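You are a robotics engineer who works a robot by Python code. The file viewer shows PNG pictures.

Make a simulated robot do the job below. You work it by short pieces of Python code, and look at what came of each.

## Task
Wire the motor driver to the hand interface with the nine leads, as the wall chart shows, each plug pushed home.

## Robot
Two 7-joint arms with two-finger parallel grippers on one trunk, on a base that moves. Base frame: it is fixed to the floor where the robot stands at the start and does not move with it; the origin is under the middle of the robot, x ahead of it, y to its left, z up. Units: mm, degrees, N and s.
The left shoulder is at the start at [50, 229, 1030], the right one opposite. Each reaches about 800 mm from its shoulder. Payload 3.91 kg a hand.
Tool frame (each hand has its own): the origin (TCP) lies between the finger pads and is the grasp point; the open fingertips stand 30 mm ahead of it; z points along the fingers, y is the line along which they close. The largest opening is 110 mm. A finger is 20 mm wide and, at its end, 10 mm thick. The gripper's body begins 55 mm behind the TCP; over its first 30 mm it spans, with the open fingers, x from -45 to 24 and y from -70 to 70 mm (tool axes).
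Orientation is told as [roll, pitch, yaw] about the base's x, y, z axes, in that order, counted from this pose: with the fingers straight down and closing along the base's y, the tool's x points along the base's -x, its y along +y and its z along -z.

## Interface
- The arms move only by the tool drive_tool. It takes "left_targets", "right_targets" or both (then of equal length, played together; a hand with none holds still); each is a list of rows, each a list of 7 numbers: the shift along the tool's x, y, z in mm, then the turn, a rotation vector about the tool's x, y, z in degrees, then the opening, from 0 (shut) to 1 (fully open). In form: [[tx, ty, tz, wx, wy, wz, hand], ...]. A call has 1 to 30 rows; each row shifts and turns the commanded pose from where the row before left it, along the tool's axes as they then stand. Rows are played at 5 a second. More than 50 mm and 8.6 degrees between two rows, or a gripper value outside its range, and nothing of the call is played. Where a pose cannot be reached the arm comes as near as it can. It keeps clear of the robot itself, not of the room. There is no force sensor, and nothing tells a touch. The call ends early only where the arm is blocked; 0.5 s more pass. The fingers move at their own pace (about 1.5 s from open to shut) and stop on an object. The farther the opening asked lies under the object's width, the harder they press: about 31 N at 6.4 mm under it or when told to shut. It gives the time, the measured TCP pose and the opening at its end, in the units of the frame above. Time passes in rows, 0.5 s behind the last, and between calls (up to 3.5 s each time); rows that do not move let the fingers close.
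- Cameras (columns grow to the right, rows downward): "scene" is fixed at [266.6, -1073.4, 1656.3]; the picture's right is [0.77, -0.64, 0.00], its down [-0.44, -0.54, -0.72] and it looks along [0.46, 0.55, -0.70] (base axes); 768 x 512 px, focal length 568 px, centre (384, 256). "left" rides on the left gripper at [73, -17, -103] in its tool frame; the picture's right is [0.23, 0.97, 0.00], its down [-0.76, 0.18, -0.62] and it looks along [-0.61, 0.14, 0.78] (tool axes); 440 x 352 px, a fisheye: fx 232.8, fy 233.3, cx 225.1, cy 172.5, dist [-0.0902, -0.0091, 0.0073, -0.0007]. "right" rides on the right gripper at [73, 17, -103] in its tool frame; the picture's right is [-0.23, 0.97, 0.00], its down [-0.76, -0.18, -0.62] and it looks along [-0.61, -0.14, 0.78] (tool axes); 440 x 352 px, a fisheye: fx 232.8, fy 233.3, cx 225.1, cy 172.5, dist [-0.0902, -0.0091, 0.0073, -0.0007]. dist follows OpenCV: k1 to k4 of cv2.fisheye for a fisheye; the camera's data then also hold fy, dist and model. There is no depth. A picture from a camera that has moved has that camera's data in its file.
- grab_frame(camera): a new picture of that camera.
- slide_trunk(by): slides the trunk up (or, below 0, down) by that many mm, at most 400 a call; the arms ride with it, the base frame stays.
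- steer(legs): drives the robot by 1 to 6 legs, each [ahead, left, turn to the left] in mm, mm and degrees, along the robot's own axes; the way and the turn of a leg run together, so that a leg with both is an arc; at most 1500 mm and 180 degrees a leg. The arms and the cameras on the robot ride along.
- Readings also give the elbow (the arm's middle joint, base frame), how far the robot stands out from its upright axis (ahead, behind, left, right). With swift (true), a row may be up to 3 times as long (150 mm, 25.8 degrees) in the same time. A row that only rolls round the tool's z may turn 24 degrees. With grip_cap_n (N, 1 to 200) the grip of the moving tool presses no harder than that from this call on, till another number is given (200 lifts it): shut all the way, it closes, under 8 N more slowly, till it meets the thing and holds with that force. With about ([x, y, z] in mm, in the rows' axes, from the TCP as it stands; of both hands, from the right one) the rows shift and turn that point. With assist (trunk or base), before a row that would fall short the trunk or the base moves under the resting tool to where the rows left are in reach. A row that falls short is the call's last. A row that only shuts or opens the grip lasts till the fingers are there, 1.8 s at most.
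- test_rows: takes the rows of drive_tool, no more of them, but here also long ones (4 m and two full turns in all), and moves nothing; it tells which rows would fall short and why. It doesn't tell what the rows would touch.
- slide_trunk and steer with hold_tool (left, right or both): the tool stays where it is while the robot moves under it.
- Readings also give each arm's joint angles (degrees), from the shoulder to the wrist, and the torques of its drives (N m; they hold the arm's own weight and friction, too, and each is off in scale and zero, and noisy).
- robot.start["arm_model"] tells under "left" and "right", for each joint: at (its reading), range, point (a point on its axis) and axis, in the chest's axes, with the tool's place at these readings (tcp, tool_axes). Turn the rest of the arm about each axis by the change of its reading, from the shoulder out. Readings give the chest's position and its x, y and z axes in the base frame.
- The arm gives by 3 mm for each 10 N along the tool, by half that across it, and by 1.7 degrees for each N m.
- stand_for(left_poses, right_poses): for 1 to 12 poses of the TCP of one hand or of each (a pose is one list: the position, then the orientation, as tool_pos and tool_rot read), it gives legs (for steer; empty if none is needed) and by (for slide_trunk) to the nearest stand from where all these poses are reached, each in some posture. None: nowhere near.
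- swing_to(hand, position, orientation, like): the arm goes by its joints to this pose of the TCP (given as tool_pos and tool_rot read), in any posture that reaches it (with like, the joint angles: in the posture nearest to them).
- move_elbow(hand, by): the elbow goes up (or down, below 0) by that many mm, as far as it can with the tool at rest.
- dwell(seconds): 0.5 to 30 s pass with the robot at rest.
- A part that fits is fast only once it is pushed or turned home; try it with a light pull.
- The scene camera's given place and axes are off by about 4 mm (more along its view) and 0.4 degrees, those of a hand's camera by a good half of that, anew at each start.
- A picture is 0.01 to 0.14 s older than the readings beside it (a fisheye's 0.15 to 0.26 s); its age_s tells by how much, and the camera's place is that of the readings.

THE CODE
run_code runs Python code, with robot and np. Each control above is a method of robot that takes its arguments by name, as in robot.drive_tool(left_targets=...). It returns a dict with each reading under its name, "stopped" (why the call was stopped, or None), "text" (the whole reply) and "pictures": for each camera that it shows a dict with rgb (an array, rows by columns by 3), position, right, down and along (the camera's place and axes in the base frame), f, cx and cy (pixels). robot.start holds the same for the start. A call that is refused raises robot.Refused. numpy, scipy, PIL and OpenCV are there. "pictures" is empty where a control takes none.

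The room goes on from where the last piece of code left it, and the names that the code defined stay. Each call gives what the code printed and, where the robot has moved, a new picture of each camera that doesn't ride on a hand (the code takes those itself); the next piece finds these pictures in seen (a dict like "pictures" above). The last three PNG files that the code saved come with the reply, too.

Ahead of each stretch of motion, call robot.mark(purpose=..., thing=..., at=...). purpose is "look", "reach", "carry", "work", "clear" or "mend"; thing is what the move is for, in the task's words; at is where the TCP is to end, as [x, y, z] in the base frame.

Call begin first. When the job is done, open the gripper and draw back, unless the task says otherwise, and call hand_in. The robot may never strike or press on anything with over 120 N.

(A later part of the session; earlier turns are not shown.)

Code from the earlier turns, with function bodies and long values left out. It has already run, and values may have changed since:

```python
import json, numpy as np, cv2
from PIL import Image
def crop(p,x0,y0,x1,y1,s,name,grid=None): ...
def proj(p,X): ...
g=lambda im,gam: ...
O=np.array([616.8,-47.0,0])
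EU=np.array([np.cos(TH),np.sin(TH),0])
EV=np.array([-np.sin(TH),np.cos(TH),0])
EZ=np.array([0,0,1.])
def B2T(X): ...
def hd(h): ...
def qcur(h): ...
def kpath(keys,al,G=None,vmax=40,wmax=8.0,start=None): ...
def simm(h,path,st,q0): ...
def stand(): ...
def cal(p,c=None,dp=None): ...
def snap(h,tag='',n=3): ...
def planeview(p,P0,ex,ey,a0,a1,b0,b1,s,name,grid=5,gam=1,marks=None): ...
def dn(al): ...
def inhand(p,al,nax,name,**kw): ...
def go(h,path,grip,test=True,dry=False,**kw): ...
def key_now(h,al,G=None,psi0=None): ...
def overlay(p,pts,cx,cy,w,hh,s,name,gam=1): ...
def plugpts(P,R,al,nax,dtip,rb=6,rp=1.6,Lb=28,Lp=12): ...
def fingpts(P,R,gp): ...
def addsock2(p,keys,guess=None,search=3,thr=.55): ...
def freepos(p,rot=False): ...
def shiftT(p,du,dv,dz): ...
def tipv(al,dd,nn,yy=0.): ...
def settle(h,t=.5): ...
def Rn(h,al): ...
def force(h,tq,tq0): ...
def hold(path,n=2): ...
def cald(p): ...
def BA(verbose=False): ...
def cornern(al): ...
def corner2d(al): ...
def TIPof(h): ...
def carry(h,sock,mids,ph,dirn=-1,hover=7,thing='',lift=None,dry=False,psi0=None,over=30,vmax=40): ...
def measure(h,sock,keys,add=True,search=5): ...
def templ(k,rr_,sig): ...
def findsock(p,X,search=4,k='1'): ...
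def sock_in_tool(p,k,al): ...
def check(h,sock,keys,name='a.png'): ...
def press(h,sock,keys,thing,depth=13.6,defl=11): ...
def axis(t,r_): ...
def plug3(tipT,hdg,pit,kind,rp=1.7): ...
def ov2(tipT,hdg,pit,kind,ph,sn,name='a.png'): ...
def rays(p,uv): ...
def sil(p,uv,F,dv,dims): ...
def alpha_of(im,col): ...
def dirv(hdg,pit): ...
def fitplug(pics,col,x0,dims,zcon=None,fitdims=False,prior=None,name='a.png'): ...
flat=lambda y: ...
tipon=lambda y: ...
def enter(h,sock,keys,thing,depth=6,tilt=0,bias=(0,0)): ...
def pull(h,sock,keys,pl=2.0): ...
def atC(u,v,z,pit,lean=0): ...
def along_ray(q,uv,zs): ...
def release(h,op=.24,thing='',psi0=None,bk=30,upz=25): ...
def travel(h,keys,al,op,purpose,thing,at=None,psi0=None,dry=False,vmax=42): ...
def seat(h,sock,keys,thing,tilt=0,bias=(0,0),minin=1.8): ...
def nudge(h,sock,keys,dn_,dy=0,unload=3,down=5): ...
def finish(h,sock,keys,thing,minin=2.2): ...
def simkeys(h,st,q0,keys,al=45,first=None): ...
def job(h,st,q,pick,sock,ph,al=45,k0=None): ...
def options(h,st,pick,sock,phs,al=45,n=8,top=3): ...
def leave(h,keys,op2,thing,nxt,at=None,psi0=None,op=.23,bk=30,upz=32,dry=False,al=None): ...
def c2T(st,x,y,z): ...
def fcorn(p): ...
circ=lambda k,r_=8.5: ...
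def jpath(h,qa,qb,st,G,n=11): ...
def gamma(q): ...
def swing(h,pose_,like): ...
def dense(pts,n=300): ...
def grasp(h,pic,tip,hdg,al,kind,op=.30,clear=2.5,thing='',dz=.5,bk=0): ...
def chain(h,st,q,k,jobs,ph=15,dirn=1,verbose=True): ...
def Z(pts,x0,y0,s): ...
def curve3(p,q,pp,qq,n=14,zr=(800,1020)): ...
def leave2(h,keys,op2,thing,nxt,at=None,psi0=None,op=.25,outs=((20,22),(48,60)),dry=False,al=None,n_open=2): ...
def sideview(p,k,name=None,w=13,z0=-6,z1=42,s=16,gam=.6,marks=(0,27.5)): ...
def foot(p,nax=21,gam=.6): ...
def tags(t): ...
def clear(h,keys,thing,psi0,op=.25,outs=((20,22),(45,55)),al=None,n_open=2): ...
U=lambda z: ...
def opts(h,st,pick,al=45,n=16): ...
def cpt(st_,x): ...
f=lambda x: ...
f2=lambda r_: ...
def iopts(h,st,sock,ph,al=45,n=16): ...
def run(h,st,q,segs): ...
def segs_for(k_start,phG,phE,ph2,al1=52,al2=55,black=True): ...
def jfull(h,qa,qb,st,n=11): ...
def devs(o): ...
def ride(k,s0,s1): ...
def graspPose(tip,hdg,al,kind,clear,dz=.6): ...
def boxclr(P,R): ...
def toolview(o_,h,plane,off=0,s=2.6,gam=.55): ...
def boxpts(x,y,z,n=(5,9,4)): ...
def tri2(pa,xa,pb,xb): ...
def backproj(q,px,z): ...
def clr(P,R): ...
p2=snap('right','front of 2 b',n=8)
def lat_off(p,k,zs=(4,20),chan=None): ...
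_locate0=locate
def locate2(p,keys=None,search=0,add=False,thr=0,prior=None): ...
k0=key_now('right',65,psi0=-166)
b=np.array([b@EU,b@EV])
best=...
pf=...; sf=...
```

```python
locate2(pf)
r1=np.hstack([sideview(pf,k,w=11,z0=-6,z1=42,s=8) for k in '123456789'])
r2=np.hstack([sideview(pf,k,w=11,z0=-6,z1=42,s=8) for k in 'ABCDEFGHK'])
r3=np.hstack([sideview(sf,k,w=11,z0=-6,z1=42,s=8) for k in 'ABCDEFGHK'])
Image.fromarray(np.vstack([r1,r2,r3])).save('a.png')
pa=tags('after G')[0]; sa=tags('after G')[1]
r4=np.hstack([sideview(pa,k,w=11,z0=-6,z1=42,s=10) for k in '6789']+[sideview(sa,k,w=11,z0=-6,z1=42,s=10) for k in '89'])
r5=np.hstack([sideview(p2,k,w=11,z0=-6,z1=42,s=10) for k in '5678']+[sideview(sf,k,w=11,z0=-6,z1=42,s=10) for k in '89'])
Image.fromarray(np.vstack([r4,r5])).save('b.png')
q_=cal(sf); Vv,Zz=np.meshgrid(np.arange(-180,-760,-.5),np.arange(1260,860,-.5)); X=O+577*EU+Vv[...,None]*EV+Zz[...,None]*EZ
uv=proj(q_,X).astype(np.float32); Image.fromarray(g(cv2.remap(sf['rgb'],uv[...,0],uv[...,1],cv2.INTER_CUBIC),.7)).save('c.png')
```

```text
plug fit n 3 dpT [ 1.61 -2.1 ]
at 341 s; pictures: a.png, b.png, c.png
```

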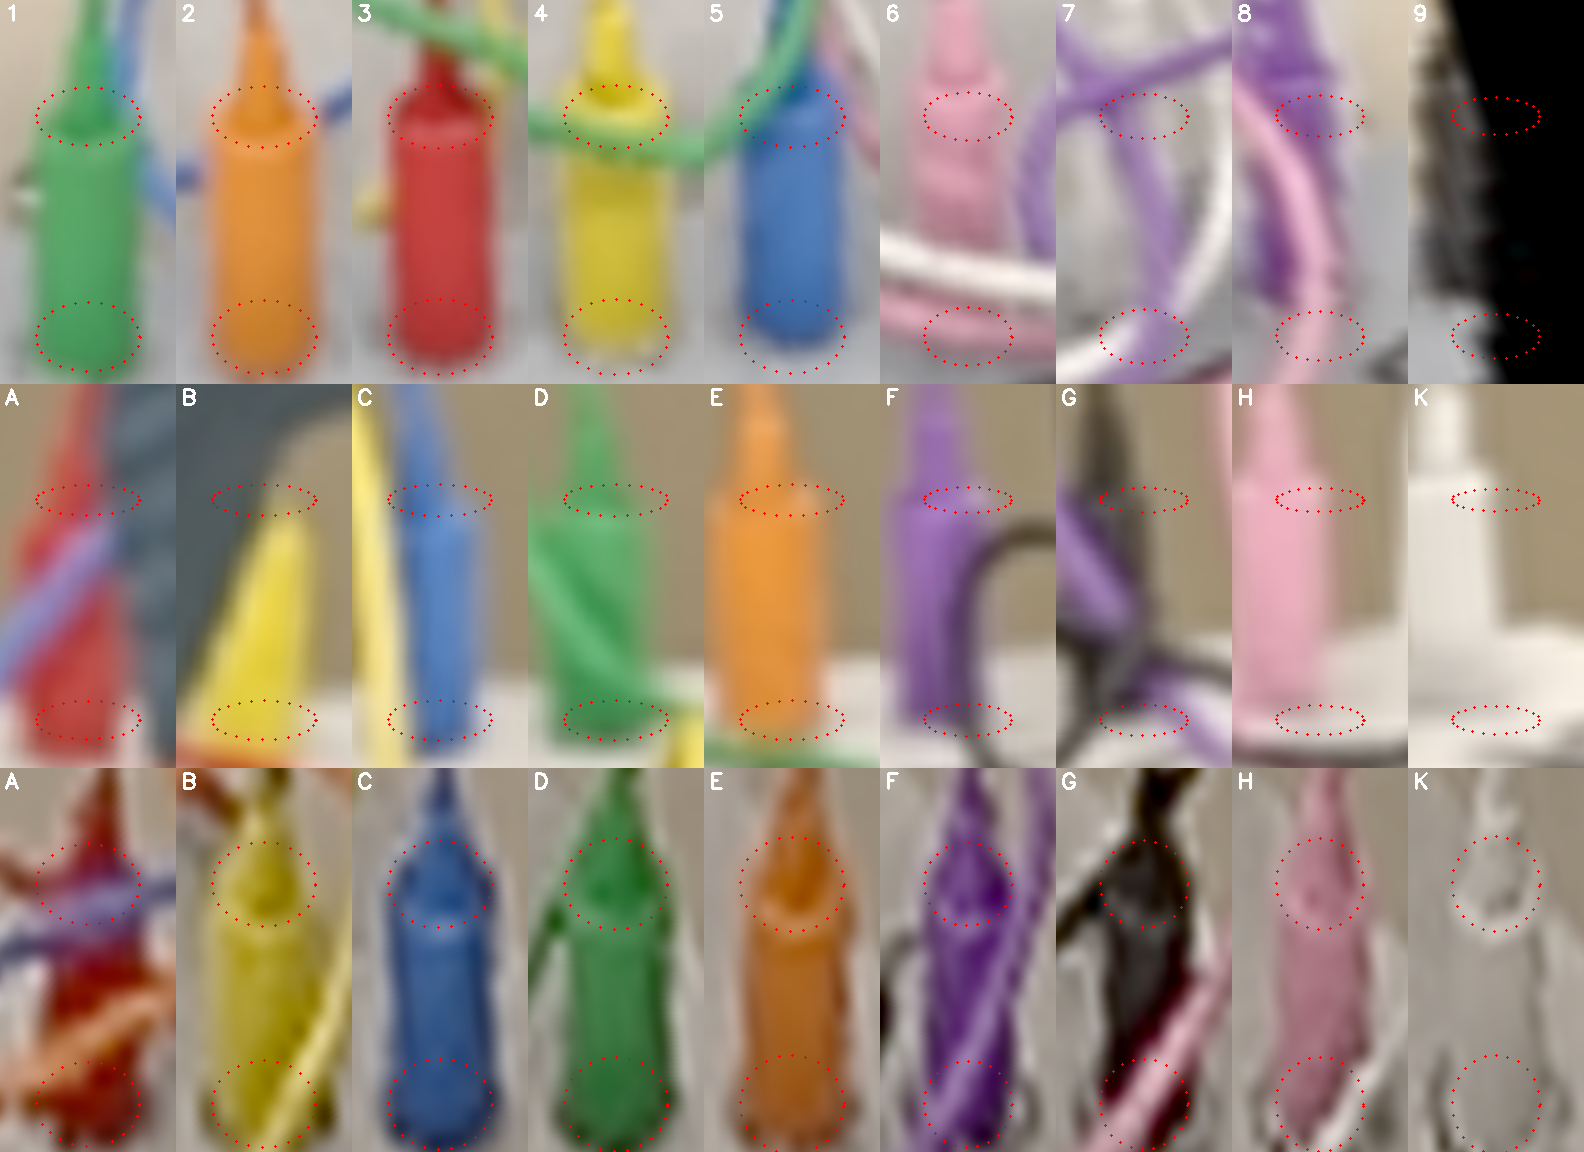

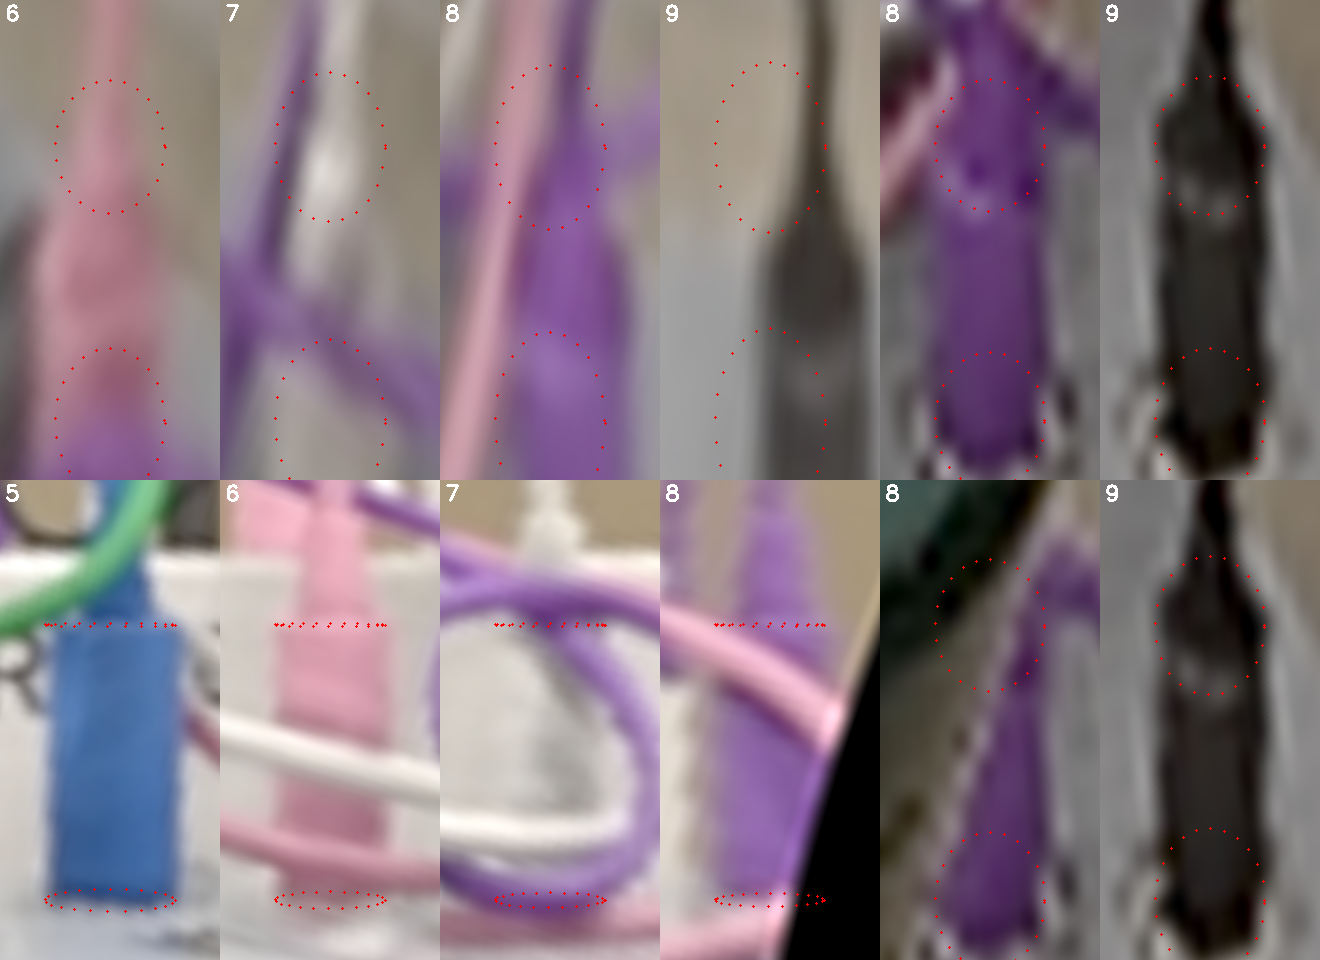

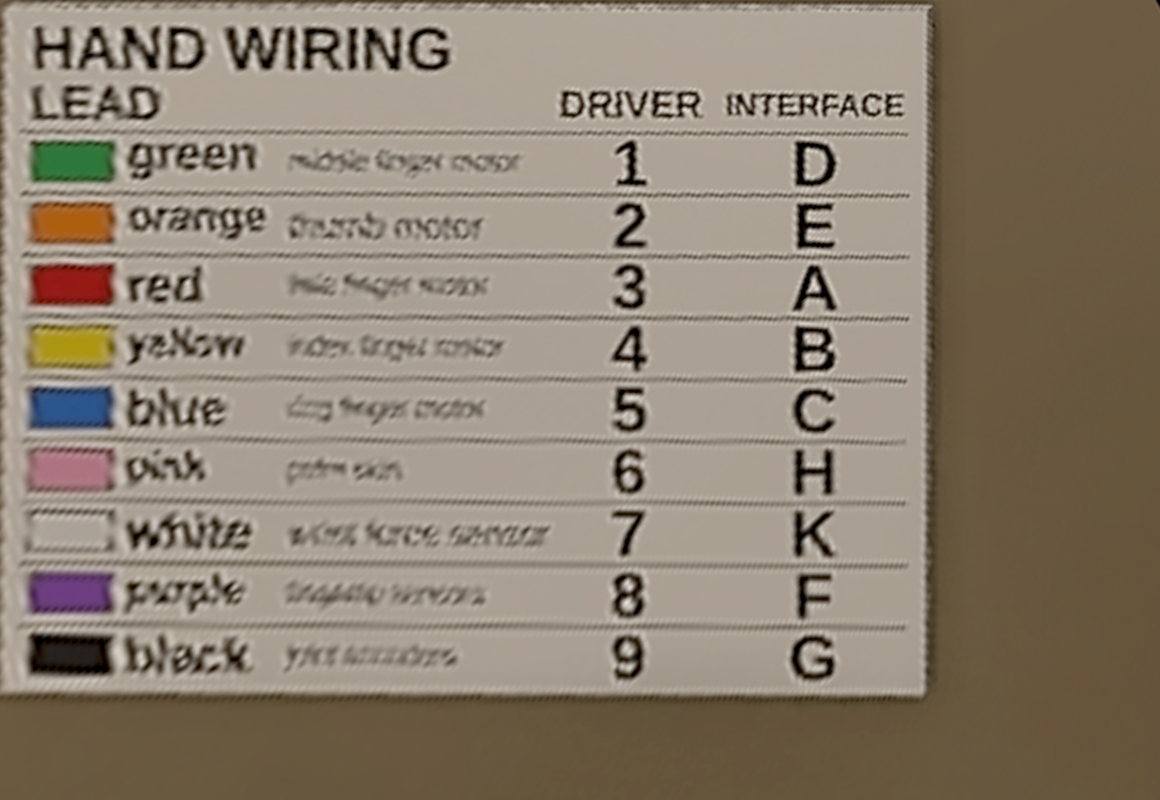

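Request:
hand_in()

```text
Handed in.
```

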